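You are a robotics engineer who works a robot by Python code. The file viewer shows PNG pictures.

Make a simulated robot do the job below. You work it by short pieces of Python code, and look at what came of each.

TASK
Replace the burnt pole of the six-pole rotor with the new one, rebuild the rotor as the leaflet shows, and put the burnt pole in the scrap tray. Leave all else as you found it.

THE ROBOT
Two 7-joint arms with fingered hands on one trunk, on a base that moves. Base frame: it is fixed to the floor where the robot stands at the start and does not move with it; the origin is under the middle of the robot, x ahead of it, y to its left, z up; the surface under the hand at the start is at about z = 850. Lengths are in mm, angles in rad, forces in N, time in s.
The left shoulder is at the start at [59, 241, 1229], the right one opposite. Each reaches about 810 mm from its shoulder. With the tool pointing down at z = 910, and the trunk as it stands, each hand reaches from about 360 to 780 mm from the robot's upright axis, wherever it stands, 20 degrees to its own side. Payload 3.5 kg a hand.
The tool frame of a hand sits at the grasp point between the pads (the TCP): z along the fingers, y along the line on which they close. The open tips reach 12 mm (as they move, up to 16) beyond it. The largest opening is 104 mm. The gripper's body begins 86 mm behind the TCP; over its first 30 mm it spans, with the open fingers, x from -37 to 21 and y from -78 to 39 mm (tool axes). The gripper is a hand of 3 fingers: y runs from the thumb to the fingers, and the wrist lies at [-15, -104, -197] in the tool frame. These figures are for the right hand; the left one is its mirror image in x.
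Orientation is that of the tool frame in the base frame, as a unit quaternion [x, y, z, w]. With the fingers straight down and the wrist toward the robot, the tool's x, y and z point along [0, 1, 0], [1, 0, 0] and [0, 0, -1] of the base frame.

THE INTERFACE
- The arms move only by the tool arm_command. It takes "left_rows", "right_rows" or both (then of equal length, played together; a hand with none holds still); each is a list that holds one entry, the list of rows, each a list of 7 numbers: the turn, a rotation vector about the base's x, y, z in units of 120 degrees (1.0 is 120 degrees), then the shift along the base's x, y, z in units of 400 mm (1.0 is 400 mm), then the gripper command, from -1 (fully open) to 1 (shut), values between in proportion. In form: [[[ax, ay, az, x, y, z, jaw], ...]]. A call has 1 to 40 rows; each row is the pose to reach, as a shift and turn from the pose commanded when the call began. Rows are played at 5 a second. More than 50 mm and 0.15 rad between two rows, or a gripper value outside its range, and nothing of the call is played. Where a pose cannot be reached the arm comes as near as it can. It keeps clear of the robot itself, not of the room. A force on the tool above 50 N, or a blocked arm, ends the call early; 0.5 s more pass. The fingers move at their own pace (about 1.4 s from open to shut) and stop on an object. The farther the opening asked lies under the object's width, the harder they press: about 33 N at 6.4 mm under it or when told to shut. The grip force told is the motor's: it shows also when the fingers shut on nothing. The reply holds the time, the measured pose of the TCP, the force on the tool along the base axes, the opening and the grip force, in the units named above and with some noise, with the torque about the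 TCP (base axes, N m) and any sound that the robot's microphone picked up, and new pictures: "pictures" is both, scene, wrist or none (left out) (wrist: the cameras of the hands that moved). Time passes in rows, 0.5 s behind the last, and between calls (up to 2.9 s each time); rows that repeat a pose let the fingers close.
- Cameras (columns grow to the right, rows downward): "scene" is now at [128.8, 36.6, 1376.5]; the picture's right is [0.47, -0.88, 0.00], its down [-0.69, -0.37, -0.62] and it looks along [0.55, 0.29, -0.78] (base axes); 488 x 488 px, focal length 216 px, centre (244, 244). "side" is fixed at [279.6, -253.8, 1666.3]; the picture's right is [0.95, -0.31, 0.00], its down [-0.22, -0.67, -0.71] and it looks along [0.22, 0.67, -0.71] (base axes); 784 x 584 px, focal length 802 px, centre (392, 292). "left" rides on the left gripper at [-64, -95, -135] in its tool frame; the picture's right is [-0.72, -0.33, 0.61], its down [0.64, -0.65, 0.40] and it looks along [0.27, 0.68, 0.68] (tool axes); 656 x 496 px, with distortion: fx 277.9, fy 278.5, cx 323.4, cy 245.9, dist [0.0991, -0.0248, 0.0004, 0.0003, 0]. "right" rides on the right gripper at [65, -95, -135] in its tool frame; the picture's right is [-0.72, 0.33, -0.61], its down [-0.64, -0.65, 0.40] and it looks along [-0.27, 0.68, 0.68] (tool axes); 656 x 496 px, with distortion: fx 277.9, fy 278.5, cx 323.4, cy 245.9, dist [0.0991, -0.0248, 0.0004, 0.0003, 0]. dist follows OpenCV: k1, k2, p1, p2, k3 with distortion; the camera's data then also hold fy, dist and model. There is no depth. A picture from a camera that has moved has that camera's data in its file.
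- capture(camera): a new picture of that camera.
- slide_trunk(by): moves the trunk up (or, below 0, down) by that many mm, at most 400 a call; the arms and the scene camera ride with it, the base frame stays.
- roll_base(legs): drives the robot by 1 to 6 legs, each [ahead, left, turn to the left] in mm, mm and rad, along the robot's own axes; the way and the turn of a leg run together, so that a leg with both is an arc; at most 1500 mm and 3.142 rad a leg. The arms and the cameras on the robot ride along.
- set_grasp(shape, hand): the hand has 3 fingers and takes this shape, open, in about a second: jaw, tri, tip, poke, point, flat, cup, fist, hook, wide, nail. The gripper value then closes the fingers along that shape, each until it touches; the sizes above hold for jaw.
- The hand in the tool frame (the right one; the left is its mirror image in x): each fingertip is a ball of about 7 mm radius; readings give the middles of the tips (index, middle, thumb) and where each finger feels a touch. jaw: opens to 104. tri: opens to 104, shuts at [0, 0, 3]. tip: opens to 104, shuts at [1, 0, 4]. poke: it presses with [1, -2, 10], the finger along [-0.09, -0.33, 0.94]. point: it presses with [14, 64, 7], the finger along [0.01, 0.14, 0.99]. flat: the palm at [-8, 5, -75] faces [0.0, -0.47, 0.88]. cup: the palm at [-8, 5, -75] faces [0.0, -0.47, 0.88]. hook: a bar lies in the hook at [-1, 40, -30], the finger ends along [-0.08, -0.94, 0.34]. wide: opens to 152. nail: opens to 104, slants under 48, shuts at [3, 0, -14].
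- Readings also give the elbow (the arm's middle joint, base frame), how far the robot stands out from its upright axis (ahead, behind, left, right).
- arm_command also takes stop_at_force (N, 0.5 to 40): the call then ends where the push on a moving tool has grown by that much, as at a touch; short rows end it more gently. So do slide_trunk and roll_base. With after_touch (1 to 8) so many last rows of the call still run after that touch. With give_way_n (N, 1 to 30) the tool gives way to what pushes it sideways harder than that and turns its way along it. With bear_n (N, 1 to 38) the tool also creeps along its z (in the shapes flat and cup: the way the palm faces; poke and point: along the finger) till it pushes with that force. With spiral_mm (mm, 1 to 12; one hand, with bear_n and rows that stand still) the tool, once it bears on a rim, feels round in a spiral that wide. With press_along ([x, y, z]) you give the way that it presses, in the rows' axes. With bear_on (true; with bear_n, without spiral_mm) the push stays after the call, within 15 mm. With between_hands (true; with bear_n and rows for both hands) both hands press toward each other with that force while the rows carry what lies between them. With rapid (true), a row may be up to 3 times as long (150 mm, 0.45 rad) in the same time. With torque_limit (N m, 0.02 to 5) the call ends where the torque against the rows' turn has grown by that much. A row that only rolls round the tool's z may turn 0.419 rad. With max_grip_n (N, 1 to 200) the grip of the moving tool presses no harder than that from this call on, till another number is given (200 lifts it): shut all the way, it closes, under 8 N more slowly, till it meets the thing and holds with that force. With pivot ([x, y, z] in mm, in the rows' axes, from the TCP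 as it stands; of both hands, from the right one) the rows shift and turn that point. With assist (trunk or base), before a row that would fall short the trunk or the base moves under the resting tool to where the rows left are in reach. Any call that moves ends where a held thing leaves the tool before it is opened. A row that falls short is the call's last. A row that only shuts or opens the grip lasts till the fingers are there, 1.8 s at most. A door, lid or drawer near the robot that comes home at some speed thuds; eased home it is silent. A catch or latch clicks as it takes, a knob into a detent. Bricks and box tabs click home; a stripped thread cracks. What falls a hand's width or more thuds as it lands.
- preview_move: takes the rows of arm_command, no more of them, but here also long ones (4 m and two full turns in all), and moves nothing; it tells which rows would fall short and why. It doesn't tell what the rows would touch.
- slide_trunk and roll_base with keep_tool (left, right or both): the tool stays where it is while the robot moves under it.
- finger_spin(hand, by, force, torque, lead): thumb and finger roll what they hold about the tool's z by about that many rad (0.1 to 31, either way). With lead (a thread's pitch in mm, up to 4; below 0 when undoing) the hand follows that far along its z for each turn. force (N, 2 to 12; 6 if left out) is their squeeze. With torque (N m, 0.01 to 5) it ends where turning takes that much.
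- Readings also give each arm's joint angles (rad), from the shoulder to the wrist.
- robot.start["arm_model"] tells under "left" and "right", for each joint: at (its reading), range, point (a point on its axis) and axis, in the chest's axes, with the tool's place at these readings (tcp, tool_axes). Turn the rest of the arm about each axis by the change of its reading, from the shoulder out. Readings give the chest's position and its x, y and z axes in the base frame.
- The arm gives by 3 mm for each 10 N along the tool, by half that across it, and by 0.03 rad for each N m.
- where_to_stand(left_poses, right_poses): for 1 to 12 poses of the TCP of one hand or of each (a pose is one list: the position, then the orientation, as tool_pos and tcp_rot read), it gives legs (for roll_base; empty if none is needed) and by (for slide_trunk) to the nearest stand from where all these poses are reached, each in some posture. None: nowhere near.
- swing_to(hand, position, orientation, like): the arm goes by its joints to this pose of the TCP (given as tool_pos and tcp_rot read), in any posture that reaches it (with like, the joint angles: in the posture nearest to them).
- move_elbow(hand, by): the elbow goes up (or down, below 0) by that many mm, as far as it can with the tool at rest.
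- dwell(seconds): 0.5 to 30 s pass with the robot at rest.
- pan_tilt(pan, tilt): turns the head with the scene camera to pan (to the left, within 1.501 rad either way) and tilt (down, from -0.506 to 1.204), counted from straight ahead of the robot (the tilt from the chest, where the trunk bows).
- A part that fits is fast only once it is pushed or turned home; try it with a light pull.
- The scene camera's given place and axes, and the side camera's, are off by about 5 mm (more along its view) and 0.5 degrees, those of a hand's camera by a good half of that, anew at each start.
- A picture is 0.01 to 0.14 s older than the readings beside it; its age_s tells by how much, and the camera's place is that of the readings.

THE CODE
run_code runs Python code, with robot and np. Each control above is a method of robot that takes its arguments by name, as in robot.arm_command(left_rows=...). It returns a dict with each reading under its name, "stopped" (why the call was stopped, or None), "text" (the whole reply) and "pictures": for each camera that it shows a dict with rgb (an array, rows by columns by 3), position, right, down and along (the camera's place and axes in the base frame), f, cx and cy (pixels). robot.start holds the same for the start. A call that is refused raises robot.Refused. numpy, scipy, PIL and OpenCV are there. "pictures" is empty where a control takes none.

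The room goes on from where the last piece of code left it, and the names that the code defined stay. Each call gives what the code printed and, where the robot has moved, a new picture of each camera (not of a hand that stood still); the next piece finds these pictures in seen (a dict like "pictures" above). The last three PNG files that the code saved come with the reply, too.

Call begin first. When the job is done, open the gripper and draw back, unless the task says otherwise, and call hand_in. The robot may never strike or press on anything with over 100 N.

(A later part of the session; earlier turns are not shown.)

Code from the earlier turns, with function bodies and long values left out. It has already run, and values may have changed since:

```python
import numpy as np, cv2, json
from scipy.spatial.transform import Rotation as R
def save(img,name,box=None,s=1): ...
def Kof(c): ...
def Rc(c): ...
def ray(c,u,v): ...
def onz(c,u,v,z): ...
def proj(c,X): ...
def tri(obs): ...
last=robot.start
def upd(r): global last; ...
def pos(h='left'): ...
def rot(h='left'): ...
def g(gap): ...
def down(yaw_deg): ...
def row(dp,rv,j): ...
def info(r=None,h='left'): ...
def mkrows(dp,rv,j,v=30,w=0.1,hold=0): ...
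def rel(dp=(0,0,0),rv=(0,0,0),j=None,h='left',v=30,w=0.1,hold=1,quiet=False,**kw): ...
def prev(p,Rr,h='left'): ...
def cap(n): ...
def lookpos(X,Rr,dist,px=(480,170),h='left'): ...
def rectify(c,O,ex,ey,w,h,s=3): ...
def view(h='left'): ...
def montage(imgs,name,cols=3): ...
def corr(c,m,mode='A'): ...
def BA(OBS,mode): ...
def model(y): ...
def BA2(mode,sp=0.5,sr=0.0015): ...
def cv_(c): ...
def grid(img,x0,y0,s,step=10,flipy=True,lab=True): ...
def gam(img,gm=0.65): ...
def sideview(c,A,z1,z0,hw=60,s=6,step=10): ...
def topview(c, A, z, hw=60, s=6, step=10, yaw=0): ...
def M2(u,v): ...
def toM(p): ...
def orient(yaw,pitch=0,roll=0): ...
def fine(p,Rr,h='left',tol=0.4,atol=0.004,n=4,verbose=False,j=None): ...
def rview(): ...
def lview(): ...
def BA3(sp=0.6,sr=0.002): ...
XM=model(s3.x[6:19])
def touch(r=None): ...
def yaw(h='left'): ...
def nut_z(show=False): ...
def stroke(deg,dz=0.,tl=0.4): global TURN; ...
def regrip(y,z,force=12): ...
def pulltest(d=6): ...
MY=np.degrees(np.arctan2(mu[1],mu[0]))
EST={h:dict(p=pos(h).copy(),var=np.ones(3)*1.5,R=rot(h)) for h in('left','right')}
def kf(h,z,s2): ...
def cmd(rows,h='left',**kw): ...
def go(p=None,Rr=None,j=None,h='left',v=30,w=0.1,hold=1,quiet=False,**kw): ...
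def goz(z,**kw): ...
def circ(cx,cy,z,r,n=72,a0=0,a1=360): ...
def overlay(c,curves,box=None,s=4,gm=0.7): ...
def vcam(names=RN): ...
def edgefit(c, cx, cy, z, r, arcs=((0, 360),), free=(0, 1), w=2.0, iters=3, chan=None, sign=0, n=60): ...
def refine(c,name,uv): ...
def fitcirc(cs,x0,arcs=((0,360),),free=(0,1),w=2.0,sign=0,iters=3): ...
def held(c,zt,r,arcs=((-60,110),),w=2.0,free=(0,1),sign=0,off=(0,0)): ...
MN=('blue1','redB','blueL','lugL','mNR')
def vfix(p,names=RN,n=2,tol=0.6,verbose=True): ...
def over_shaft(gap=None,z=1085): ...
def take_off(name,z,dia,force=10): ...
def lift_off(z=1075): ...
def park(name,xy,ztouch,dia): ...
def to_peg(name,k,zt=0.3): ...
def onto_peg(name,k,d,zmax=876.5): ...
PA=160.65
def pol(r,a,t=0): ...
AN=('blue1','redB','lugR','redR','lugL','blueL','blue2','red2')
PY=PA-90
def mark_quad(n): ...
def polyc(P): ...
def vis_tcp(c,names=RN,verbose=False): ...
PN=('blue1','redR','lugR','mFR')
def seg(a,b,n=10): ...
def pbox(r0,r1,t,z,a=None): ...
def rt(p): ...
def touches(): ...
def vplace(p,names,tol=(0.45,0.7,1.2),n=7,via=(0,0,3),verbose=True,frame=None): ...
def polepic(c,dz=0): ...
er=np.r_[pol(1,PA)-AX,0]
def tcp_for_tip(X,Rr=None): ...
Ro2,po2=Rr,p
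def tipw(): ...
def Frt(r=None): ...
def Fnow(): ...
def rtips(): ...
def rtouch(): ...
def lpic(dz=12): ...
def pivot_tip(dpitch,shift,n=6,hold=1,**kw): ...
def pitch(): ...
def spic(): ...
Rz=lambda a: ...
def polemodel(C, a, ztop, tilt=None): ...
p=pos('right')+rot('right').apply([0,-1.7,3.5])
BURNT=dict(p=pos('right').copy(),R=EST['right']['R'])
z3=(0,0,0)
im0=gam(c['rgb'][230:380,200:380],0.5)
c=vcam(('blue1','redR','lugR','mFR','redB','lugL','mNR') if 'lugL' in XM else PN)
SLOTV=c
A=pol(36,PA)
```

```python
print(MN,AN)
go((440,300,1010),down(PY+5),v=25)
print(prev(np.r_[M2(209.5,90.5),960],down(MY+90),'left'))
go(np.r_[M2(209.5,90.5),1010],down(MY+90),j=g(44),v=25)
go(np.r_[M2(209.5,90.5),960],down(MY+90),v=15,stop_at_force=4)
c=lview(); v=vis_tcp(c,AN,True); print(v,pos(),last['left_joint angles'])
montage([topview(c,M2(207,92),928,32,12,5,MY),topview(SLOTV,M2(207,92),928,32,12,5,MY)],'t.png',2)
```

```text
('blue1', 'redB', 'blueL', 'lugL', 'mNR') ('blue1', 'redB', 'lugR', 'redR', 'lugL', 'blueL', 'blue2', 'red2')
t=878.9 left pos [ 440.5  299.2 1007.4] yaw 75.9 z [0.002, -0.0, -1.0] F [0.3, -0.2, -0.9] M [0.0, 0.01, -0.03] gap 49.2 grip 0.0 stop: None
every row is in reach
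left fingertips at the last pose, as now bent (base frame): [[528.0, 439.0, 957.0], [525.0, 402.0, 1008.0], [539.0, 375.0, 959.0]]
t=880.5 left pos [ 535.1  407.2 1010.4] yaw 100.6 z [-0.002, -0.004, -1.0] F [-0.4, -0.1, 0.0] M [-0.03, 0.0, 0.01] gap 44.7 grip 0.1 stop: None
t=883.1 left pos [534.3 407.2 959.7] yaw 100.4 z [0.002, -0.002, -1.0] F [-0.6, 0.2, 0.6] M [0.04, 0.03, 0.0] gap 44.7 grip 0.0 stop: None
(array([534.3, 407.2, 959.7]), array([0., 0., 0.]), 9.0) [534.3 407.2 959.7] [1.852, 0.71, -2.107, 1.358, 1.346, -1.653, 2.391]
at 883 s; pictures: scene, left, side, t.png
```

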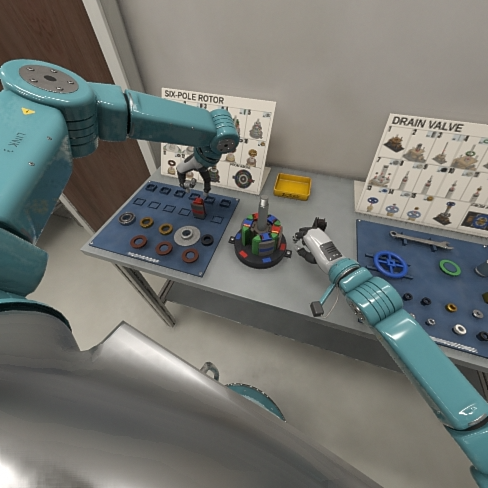

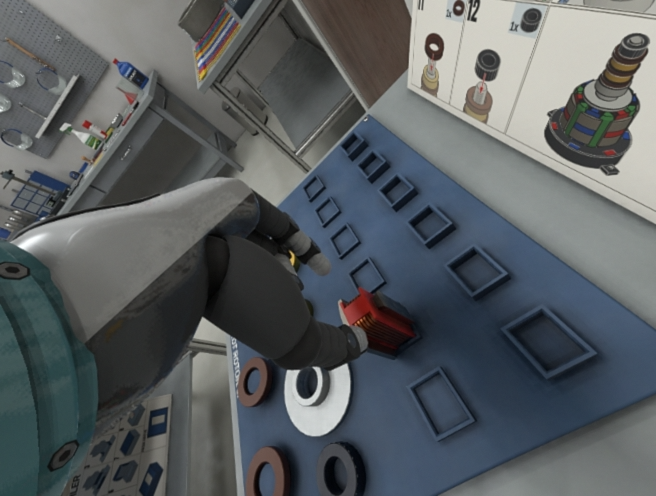

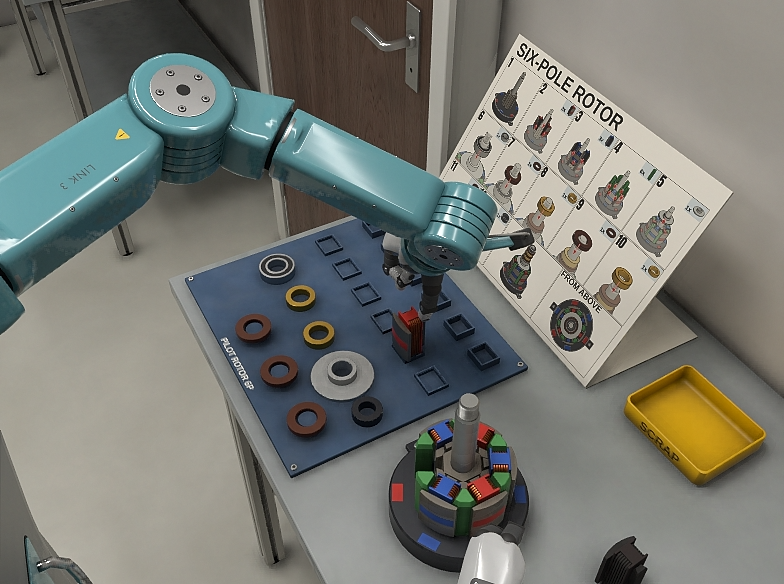

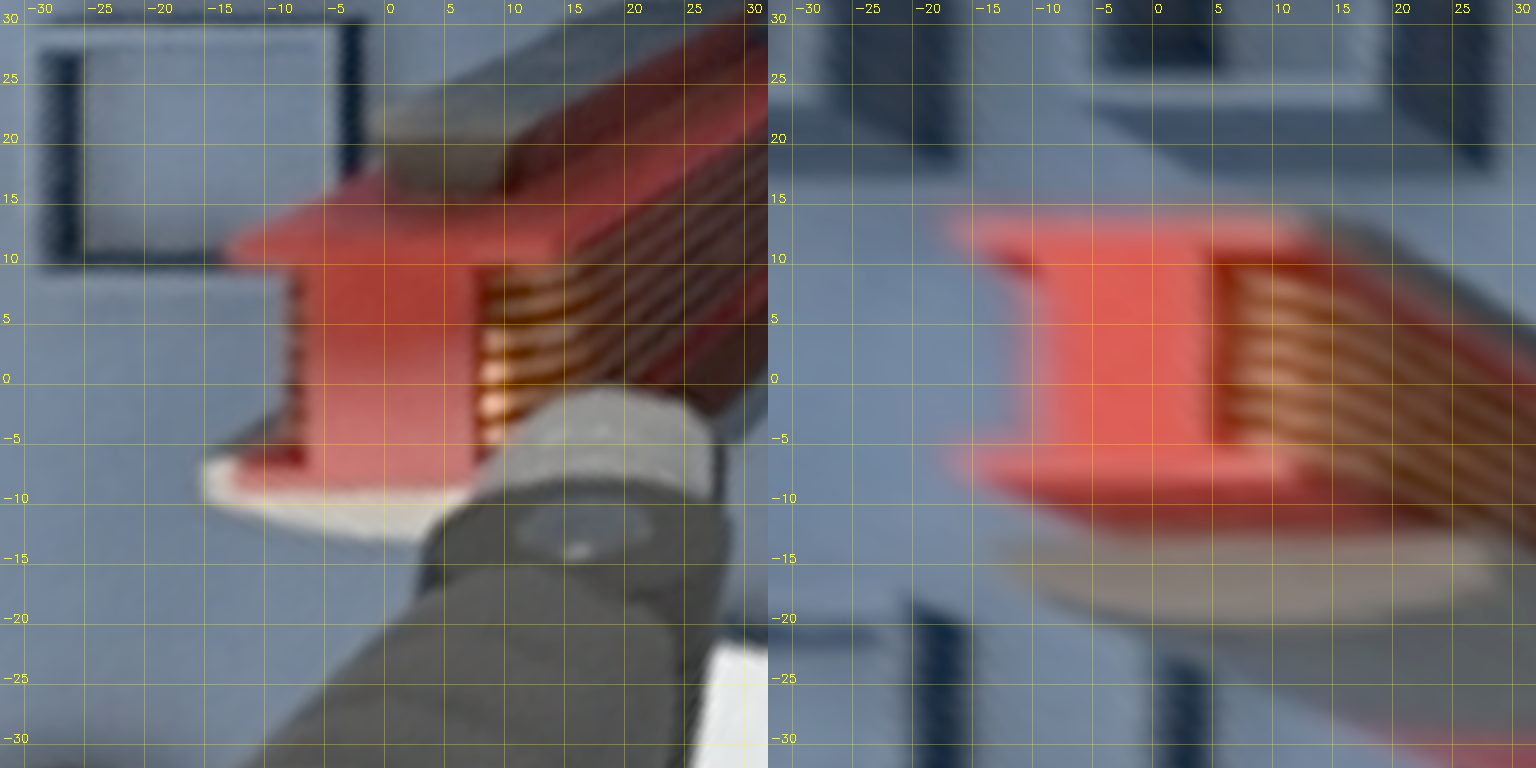

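```python
C=M2(208.4,91.6)
# correct for the difference between reading and estimate at this pose
off=EST['left']['p']-c['tp']; print(off)
go(np.r_[C+off[:2]*0.5,938],down(MY+90),v=8,stop_at_force=3)
c1=lview()
go(np.r_[C+off[:2]*0.5,922],down(MY+90),v=5,stop_at_force=3)
c2=lview()
def tipsM(): return [np.r_[toM((pos()+rot().apply(q))[:2]),(pos()+rot().apply(q))[2]].round(1).tolist() for q in last['left_fingertips']]
print(tipsM())
montage([topview(c1,pos(),928,32,12,5,MY),topview(c2,pos(),928,32,12,5,MY)],'t.png',2)
```

```text
[-0.32  0.03  0.25]
t=884.5 left pos [532.4 408.3 937.5] yaw 100.4 z [0.002, -0.002, -1.0] F [0.1, -0.2, -0.5] M [-0.01, -0.01, 0.01] gap 44.7 grip 0.0 stop: None
t=885.6 left pos [533.3 409.3 921.1] yaw 100.4 z [0.002, -0.002, -1.0] F [0.1, -0.3, -0.5] M [0.0, 0.02, 0.02] gap 44.7 grip 0.0 stop: None
[[209.1, 121.6, 917.2], [200.7, 87.9, 968.0], [208.6, 63.5, 918.2]]
at 886 s; pictures: scene, left, side, t.png
```

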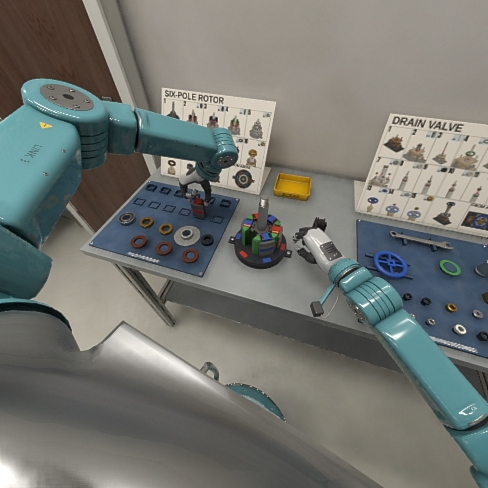

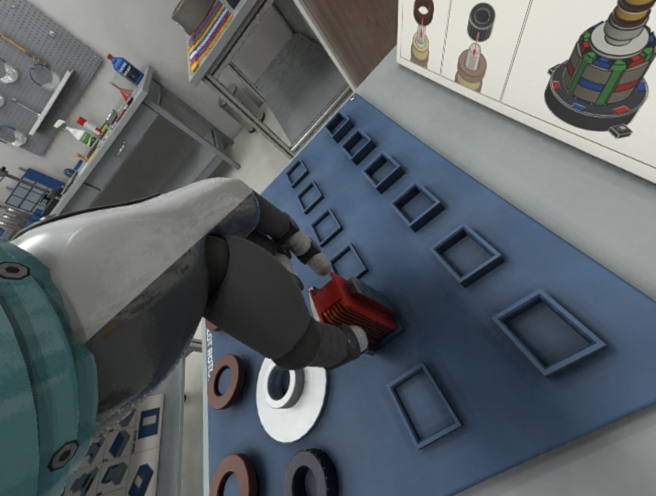

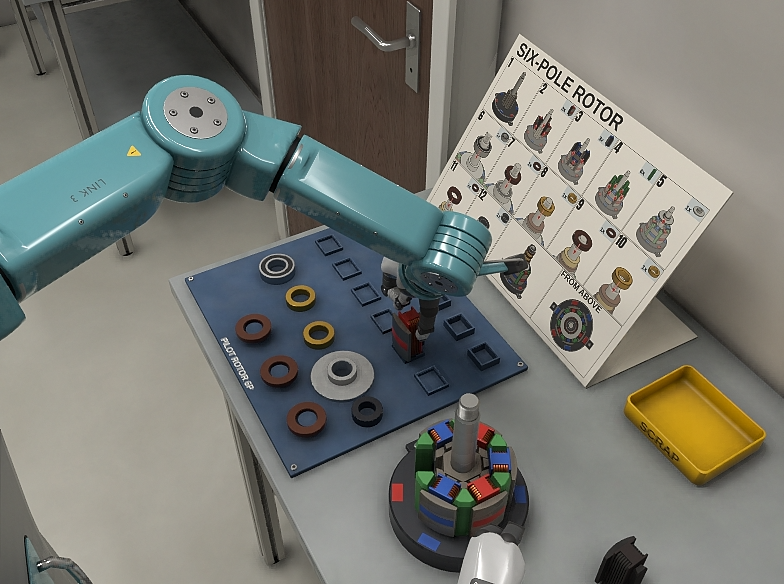

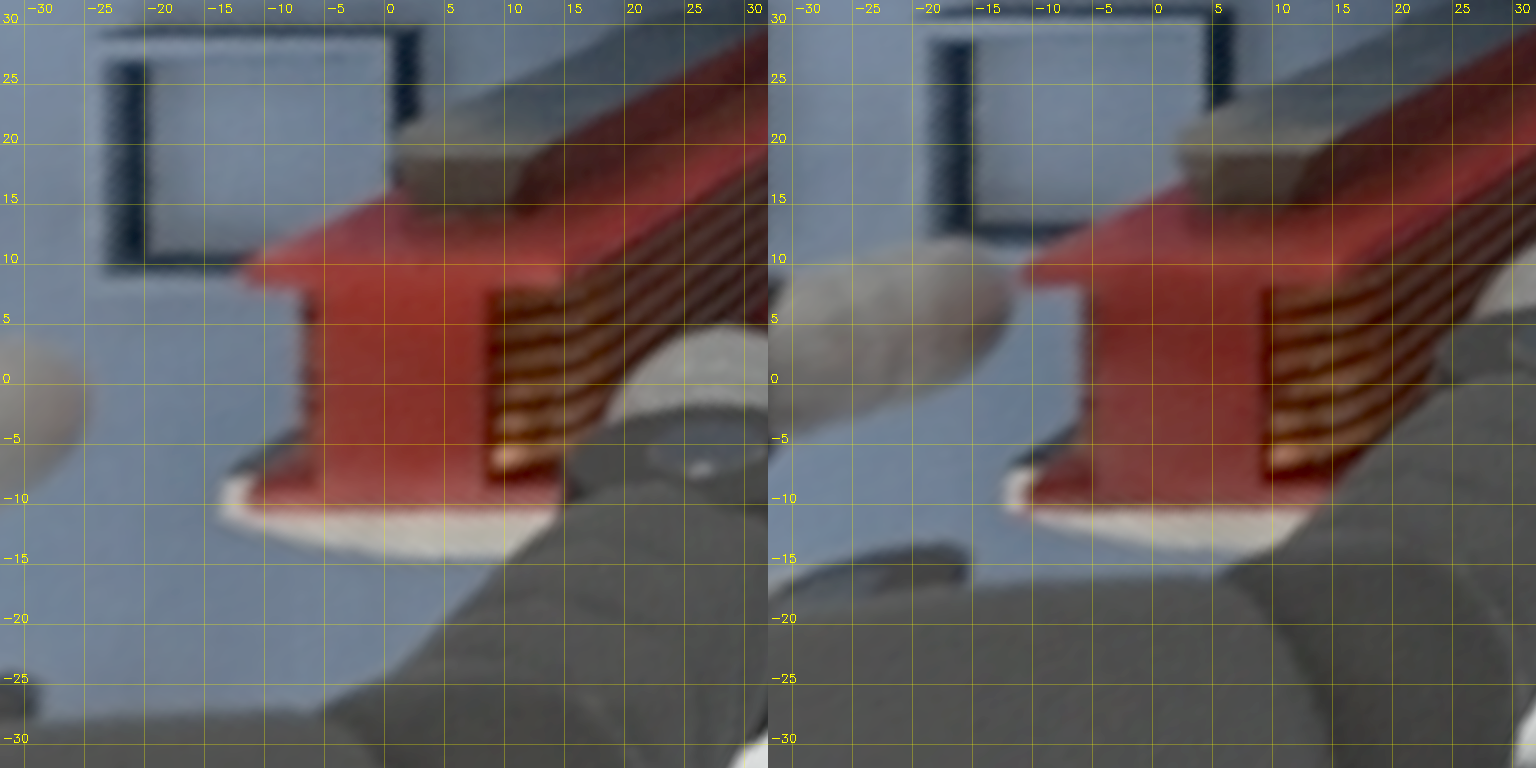

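```python
d=np.r_[M2(-0.5,-1.9)-M2(0,0),0.5]
rel(d,v=3,quiet=True)
c1=lview()
cmd([row(z3,z3,g(x)) for x in (36,28,22,16,8,8,8,8)],max_grip_n=15)
upd(robot.dwell(seconds=0.5)); info(); touch()
c2=lview()
rel((0,0,20),v=4,stop_at_force=8)
upd(robot.dwell(seconds=0.5)); info(); touch()
c3=lview()
montage([topview(c1,c1['tp'],928,32,9,5,MY),topview(c2,c2['tp'],928,32,9,5,MY),topview(c3,c3['tp'],c3['tp'][2]+928-c2['tp'][2],32,9,5,MY)],'t.png',3)
```

```text
t=889.3 left pos [530.8 408.1 921.8] yaw 100.4 z [0.002, -0.002, -1.0] F [0.3, 0.0, 0.3] M [0.01, 0.04, -0.03] gap 25.5 grip 14.8 stop: None
   tips [[-0.1, 18.6, 3.1], [9.0, -2.5, -57.7], [-0.1, -19.1, 2.1]] touch [[0.3, 13.7, 2.5], None, [0.0, -13.1, 2.0]] meanF [0.51, -0.06, -0.46] []
t=890.7 left pos [532.3 405.8 942.2] yaw 100.4 z [0.002, -0.002, -1.0] F [0.1, -0.4, -3.8] M [-0.01, 0.01, 0.02] gap 25.2 grip 14.7 stop: None
t=891.2 left pos [532.4 405.9 942.1] yaw 100.4 z [0.002, -0.002, -1.0] F [-1.0, -0.8, -4.1] M [0.0, -0.01, 0.0] gap 25.2 grip 14.9 stop: None
   tips [[-0.1, 18.6, 3.1], [9.0, -2.5, -57.7], [0.3, -18.3, 2.0]] touch [[-0.3, 13.7, 2.9], None, [0.2, -13.1, 1.8]] meanF [-0.26, -0.15, -3.43] []
at 891 s; pictures: scene, left, side, t.png
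```

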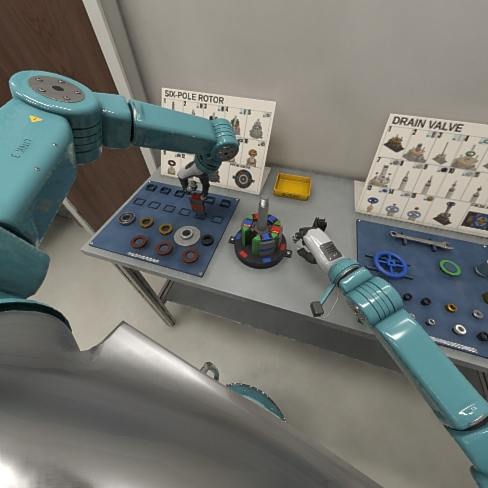

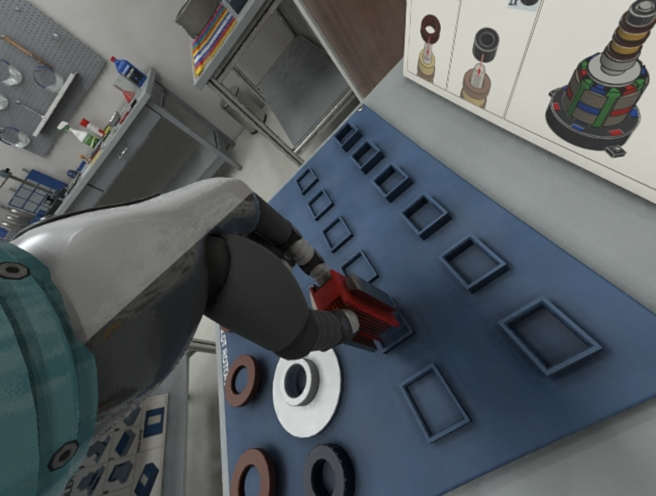

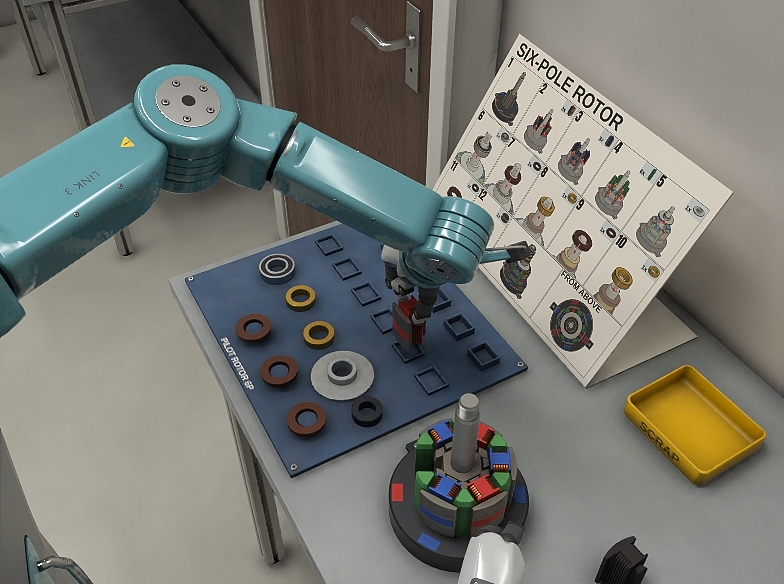

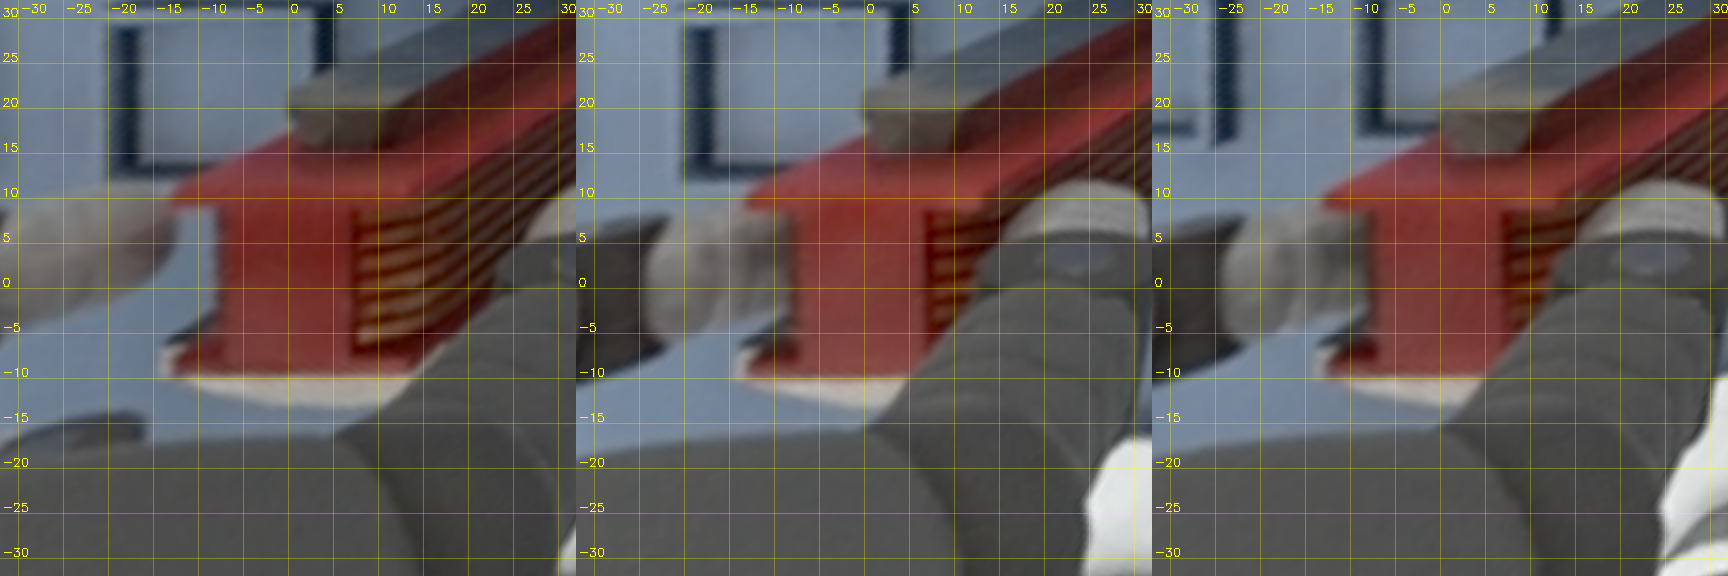

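```python
rel((0,0,90),v=15,quiet=True)
go((470,290,1035),down(80),v=15,w=0.06)
go(np.r_[pol(70,PA),1030],down(PY),v=12,w=0.06)
go(np.r_[pol(40,PA),1022],down(PY),v=6,stop_at_force=3)
upd(robot.dwell(seconds=0.5)); touch()
c=vcam(PN); print(c['err'],rt(c['tp']),rt(pos()), R.from_quat(c['tq']).as_matrix().round(3))
zt=c['tp'][2]+6
a=overlay(c,polemodel(c['tp']-er*0.8,PA,zt),box=(280,240,440,390),s=6)
montage([a,topview(c,pol(36,PA),zt-68,36,12,5,PA+180)],'t.png',2)
cr=rview(); save(sideview(cr,pol(40,PA),1040,920,40,8,5),'sp.png')
```

```text
t=895.3 left pos [ 472.4  288.8 1035. ] yaw 80.2 z [-0.004, 0.0, -1.0] F [-0.3, -0.2, -3.0] M [0.02, 0.0, 0.02] gap 24.9 grip 14.8 stop: None
t=897.2 left pos [ 441.5  198.8 1029.4] yaw 70.8 z [-0.001, 0.004, -1.0] F [-0.4, -0.5, -2.8] M [0.0, -0.02, -0.01] gap 24.9 grip 14.9 stop: None
t=898.9 left pos [ 469.2  188.4 1021.6] yaw 70.9 z [-0.002, 0.002, -1.0] F [-0.4, -1.2, -4.2] M [-0.02, 0.01, 0.03] gap 24.9 grip 14.9 stop: None
   tips [[-0.1, 18.6, 3.1], [9.0, -2.5, -57.7], [0.3, -18.3, 2.0]] touch [[0.1, 13.4, 2.5], None, [0.2, -13.3, 1.7]] meanF [0.1, 0.34, -3.25] []
0.30986121802587246 [  41.47    0.52 1021.04] [  41.09    0.67 1021.3 ] [[-0.94  0.33 -0.  ]
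 [ 0.33  0.94  0.01]
 [ 0.    0.01 -1.  ]]
at 899 s; pictures: scene, left, side, t.png, sp.png
```

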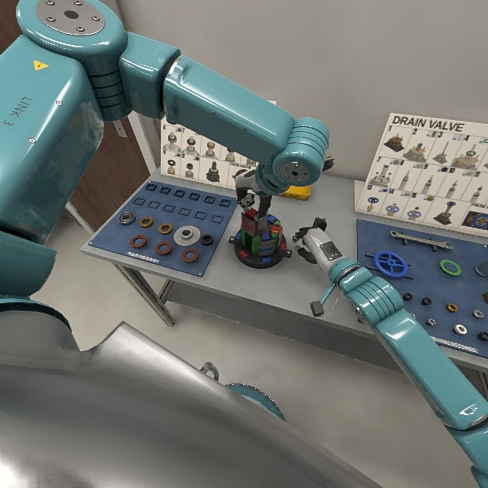

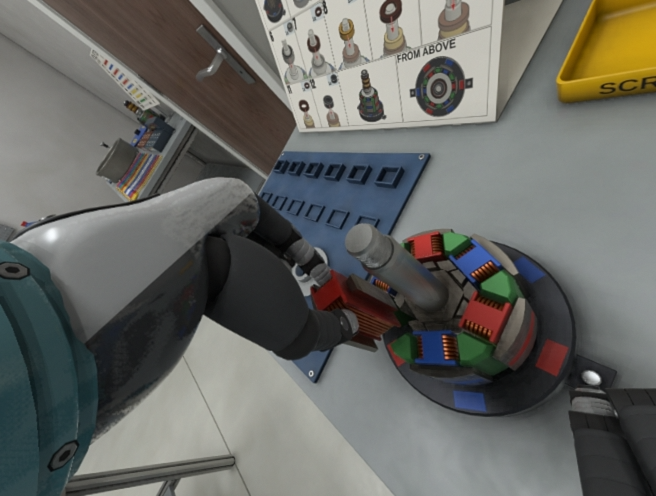

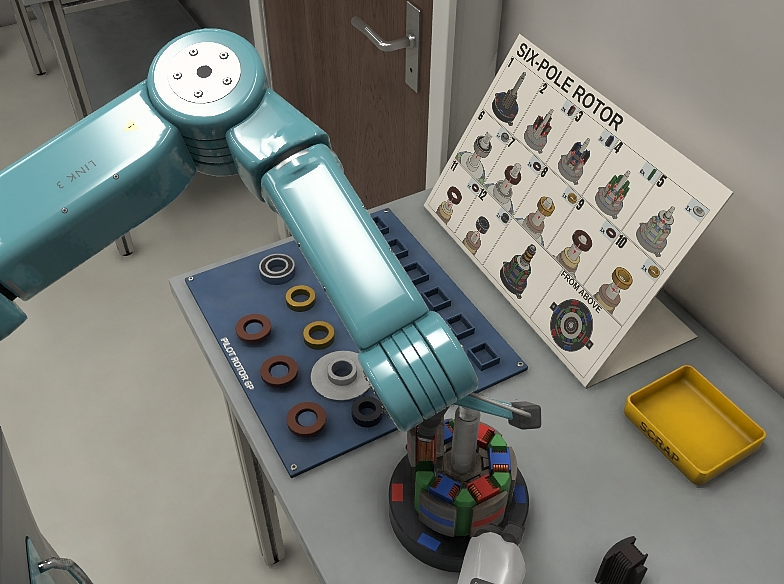

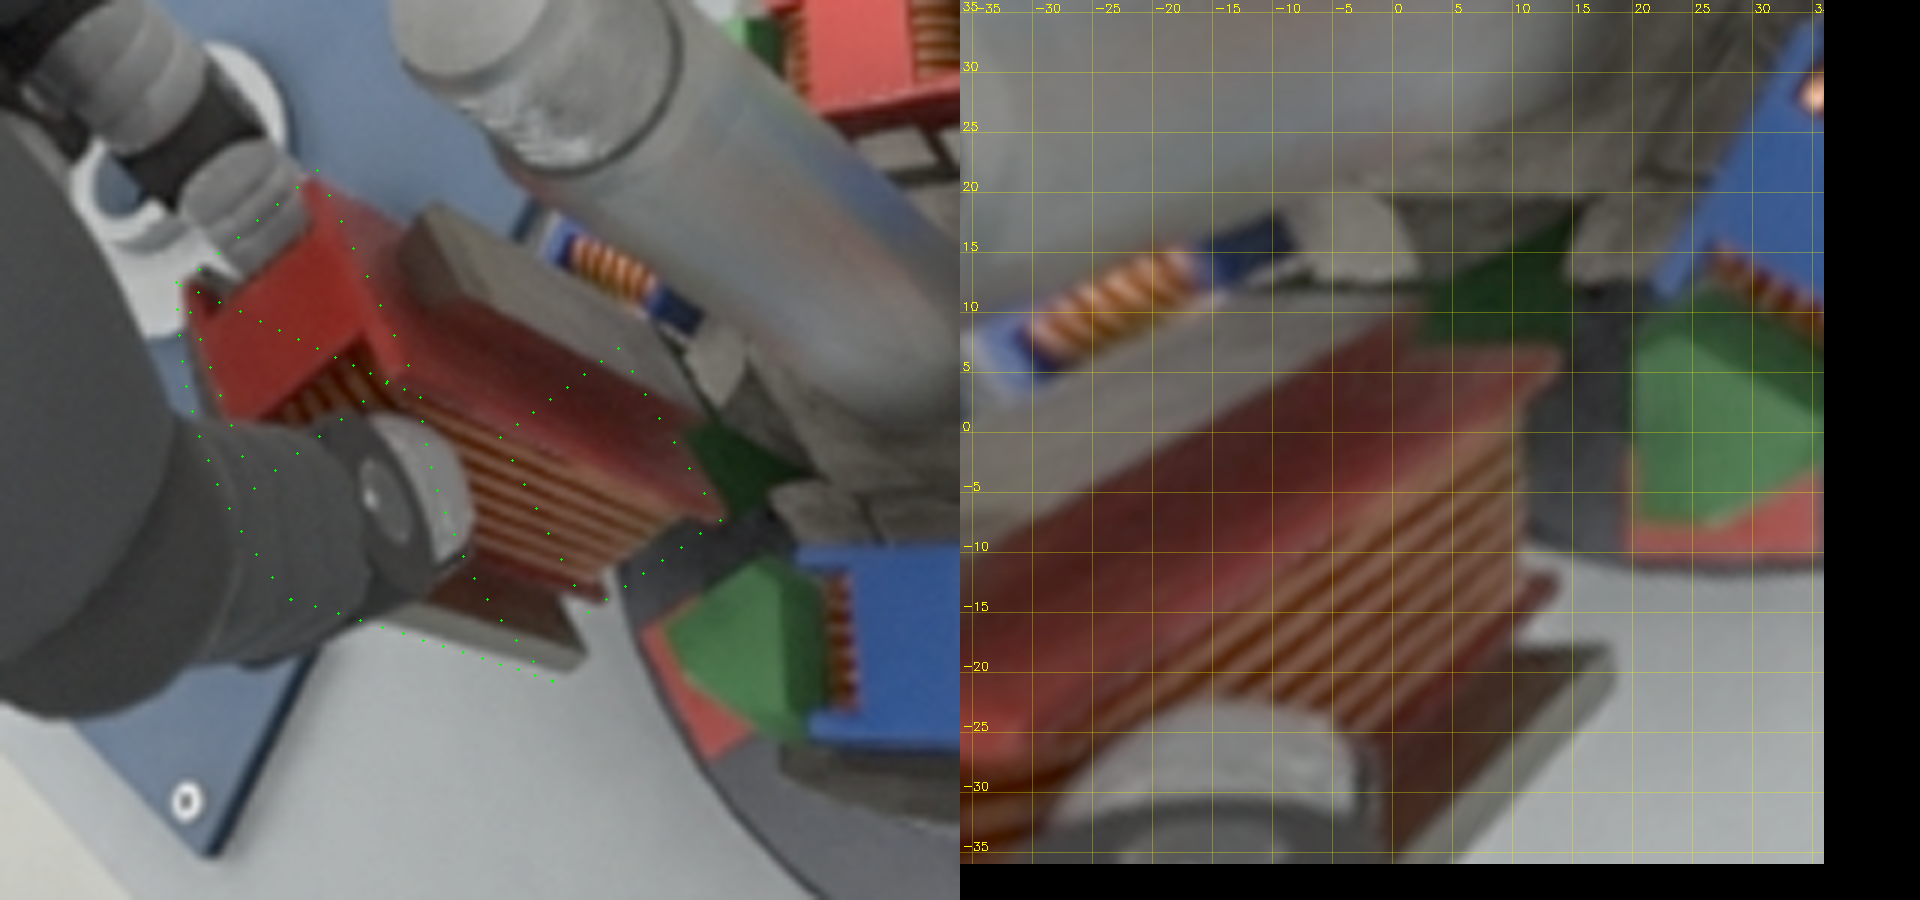

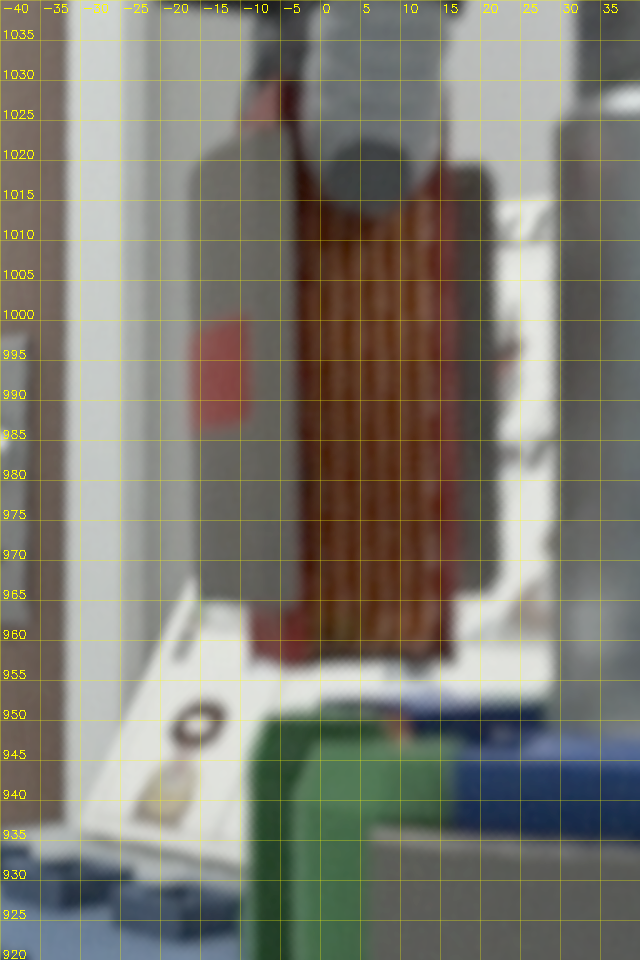

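```python
def st():
    upd(robot.dwell(seconds=0.5)); c=vcam(PN); print('  vis',rt(c['tp']).round(1),'F',Frt().round(1),'gap',last['left_finger_gap'],c['err']); return c
r=rel((0,0,-13),v=1.5,stop_at_force=2.5,quiet=True); print(r['stopped']); c=st()
if not r['stopped']:
    r=rel((0,0,-8),v=1.5,stop_at_force=2.5,quiet=True); print(r['stopped']); c=st()
zt=c['tp'][2]+6
a=overlay(c,[],box=(280,240,440,390),s=6)
montage([a,topview(c,pol(36,PA),942,36,12,5,PA+180)],'t.png',2)
cr=rview(); save(sideview(cr,pol(40,PA),1020,900,40,8,5),'sp.png')
```

```text
None
  vis [  42.2   -0.6 1008.4] F [-0.2 -0.  -3.3] gap 23.6 0.2826776109990619
None
  vis [  41.8   -0.3 1001.2] F [-0.2  0.4 -3.8] gap 24.3 0.22075538542177764
at 905 s; pictures: scene, left, side, t.png, sp.png
```

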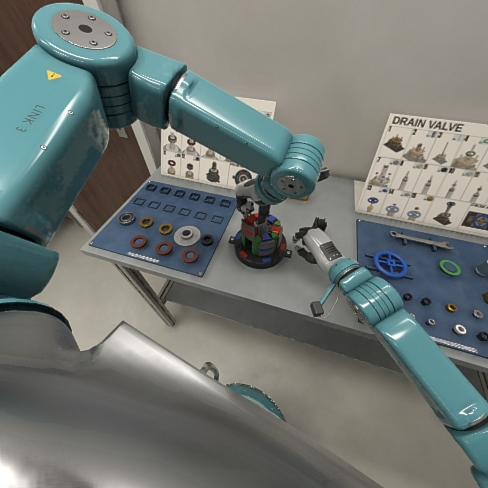

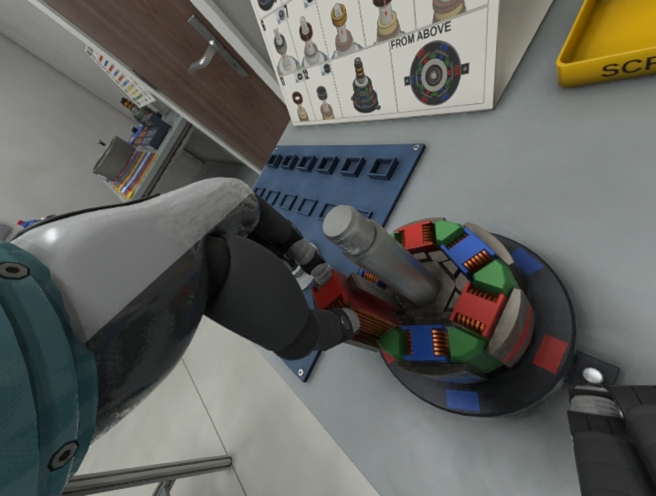

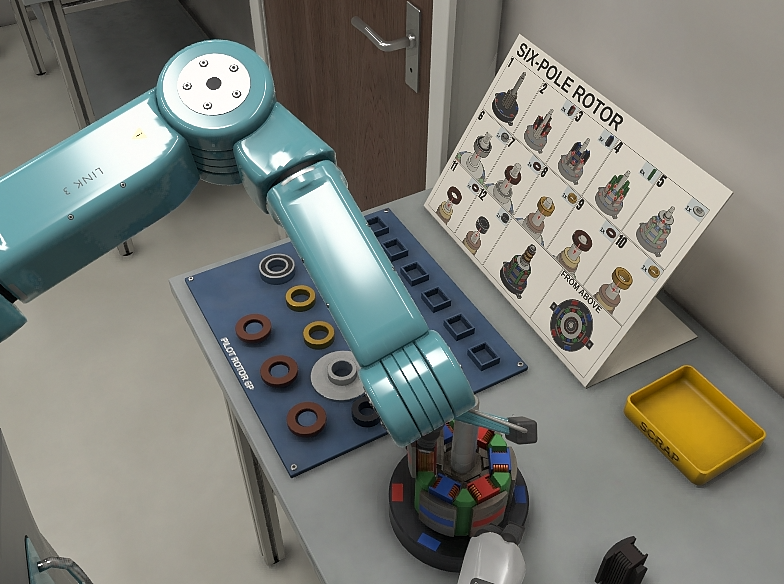

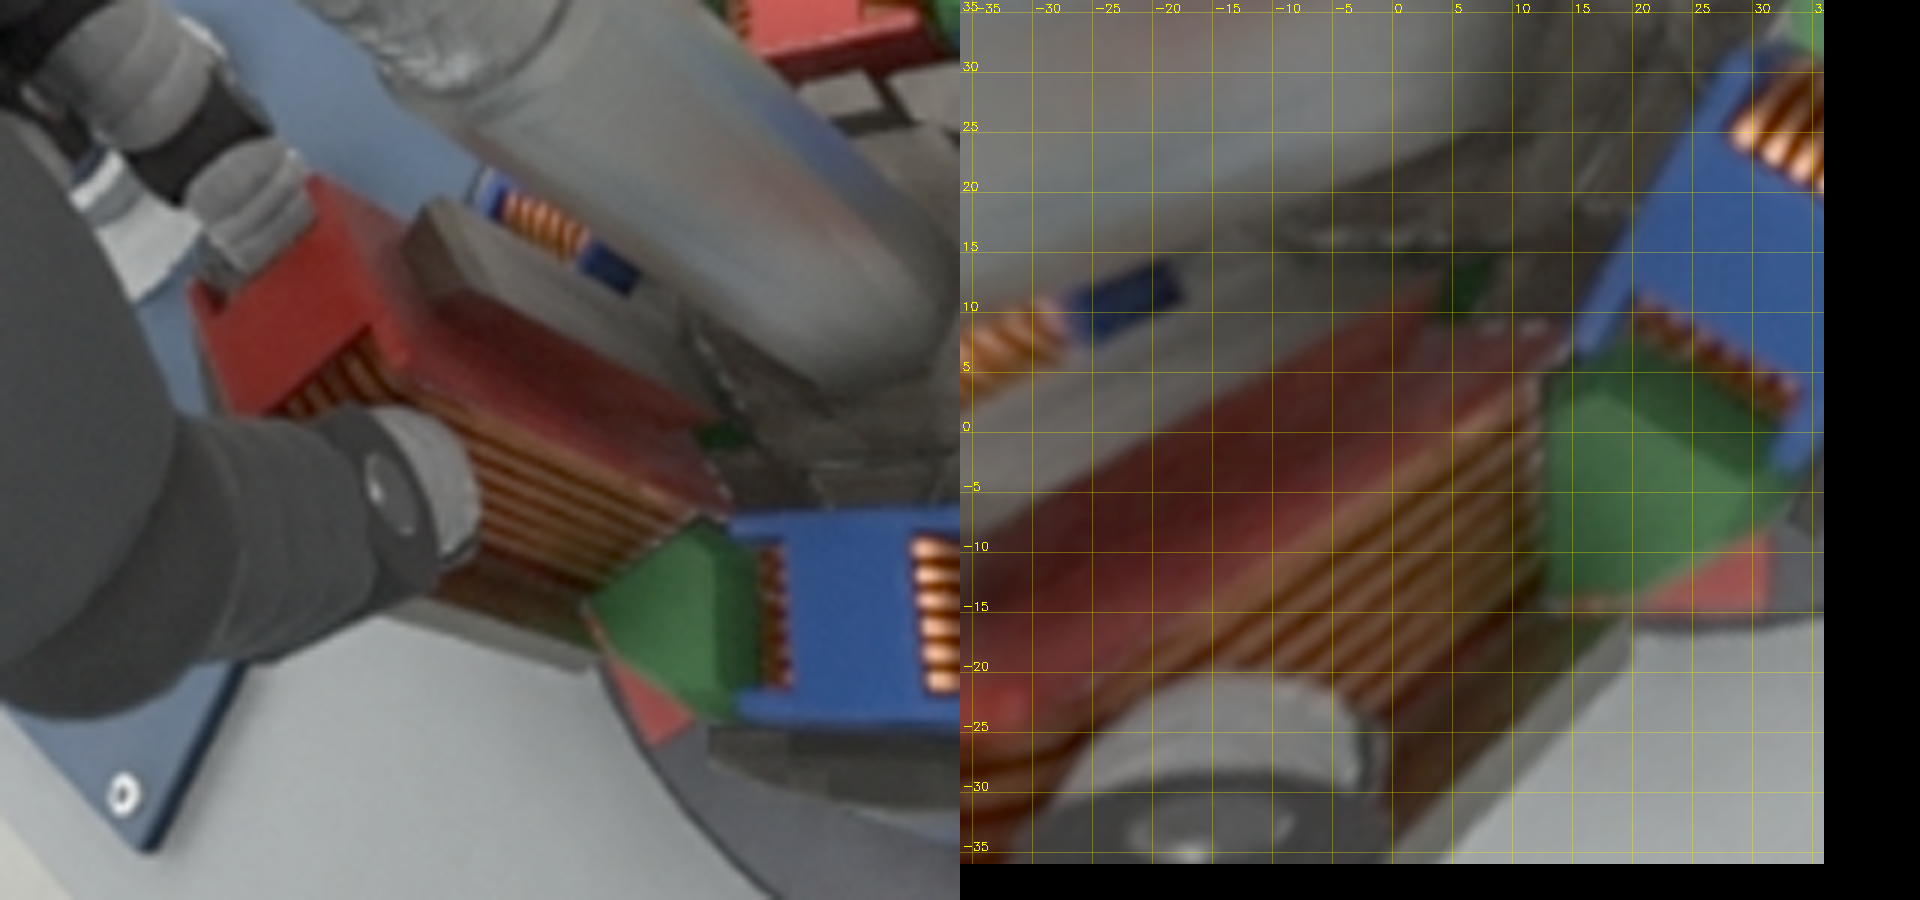

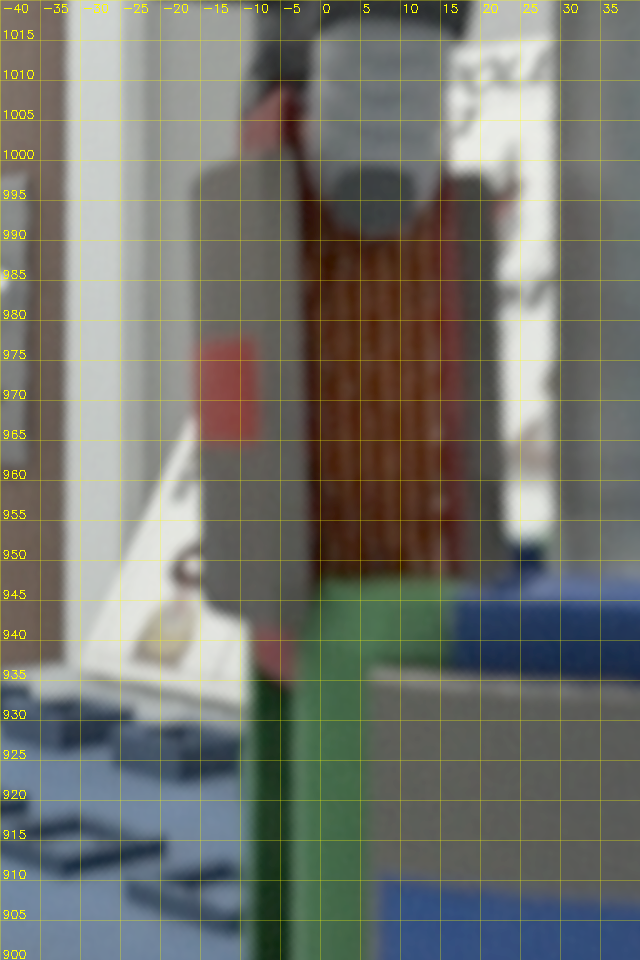

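```python
for dz in (-10,-10):
    r=rel((0,0,dz),v=1.5,stop_at_force=2.5,quiet=True); print(r['stopped']); c=st()
    if r['stopped']: break
a=overlay(c,[],box=(280,240,440,390),s=6)
montage([a,topview(c,pol(36,PA),942,36,12,5,PA+180)],'t.png',2)
cr=rview(); save(sideview(cr,pol(40,PA),1000,880,40,8,5),'sp.png')
```

```text
None
  vis [ 42.1  -0.1 991.7] F [ 0.1 -0.  -3.7] gap 24.3 0.20804708518123705
None
  vis [ 41.2   0.  980.8] F [-0.1 -0.2 -3.8] gap 24.2 0.1832287301190028
at 909 s; pictures: scene, left, side, t.png, sp.png
```

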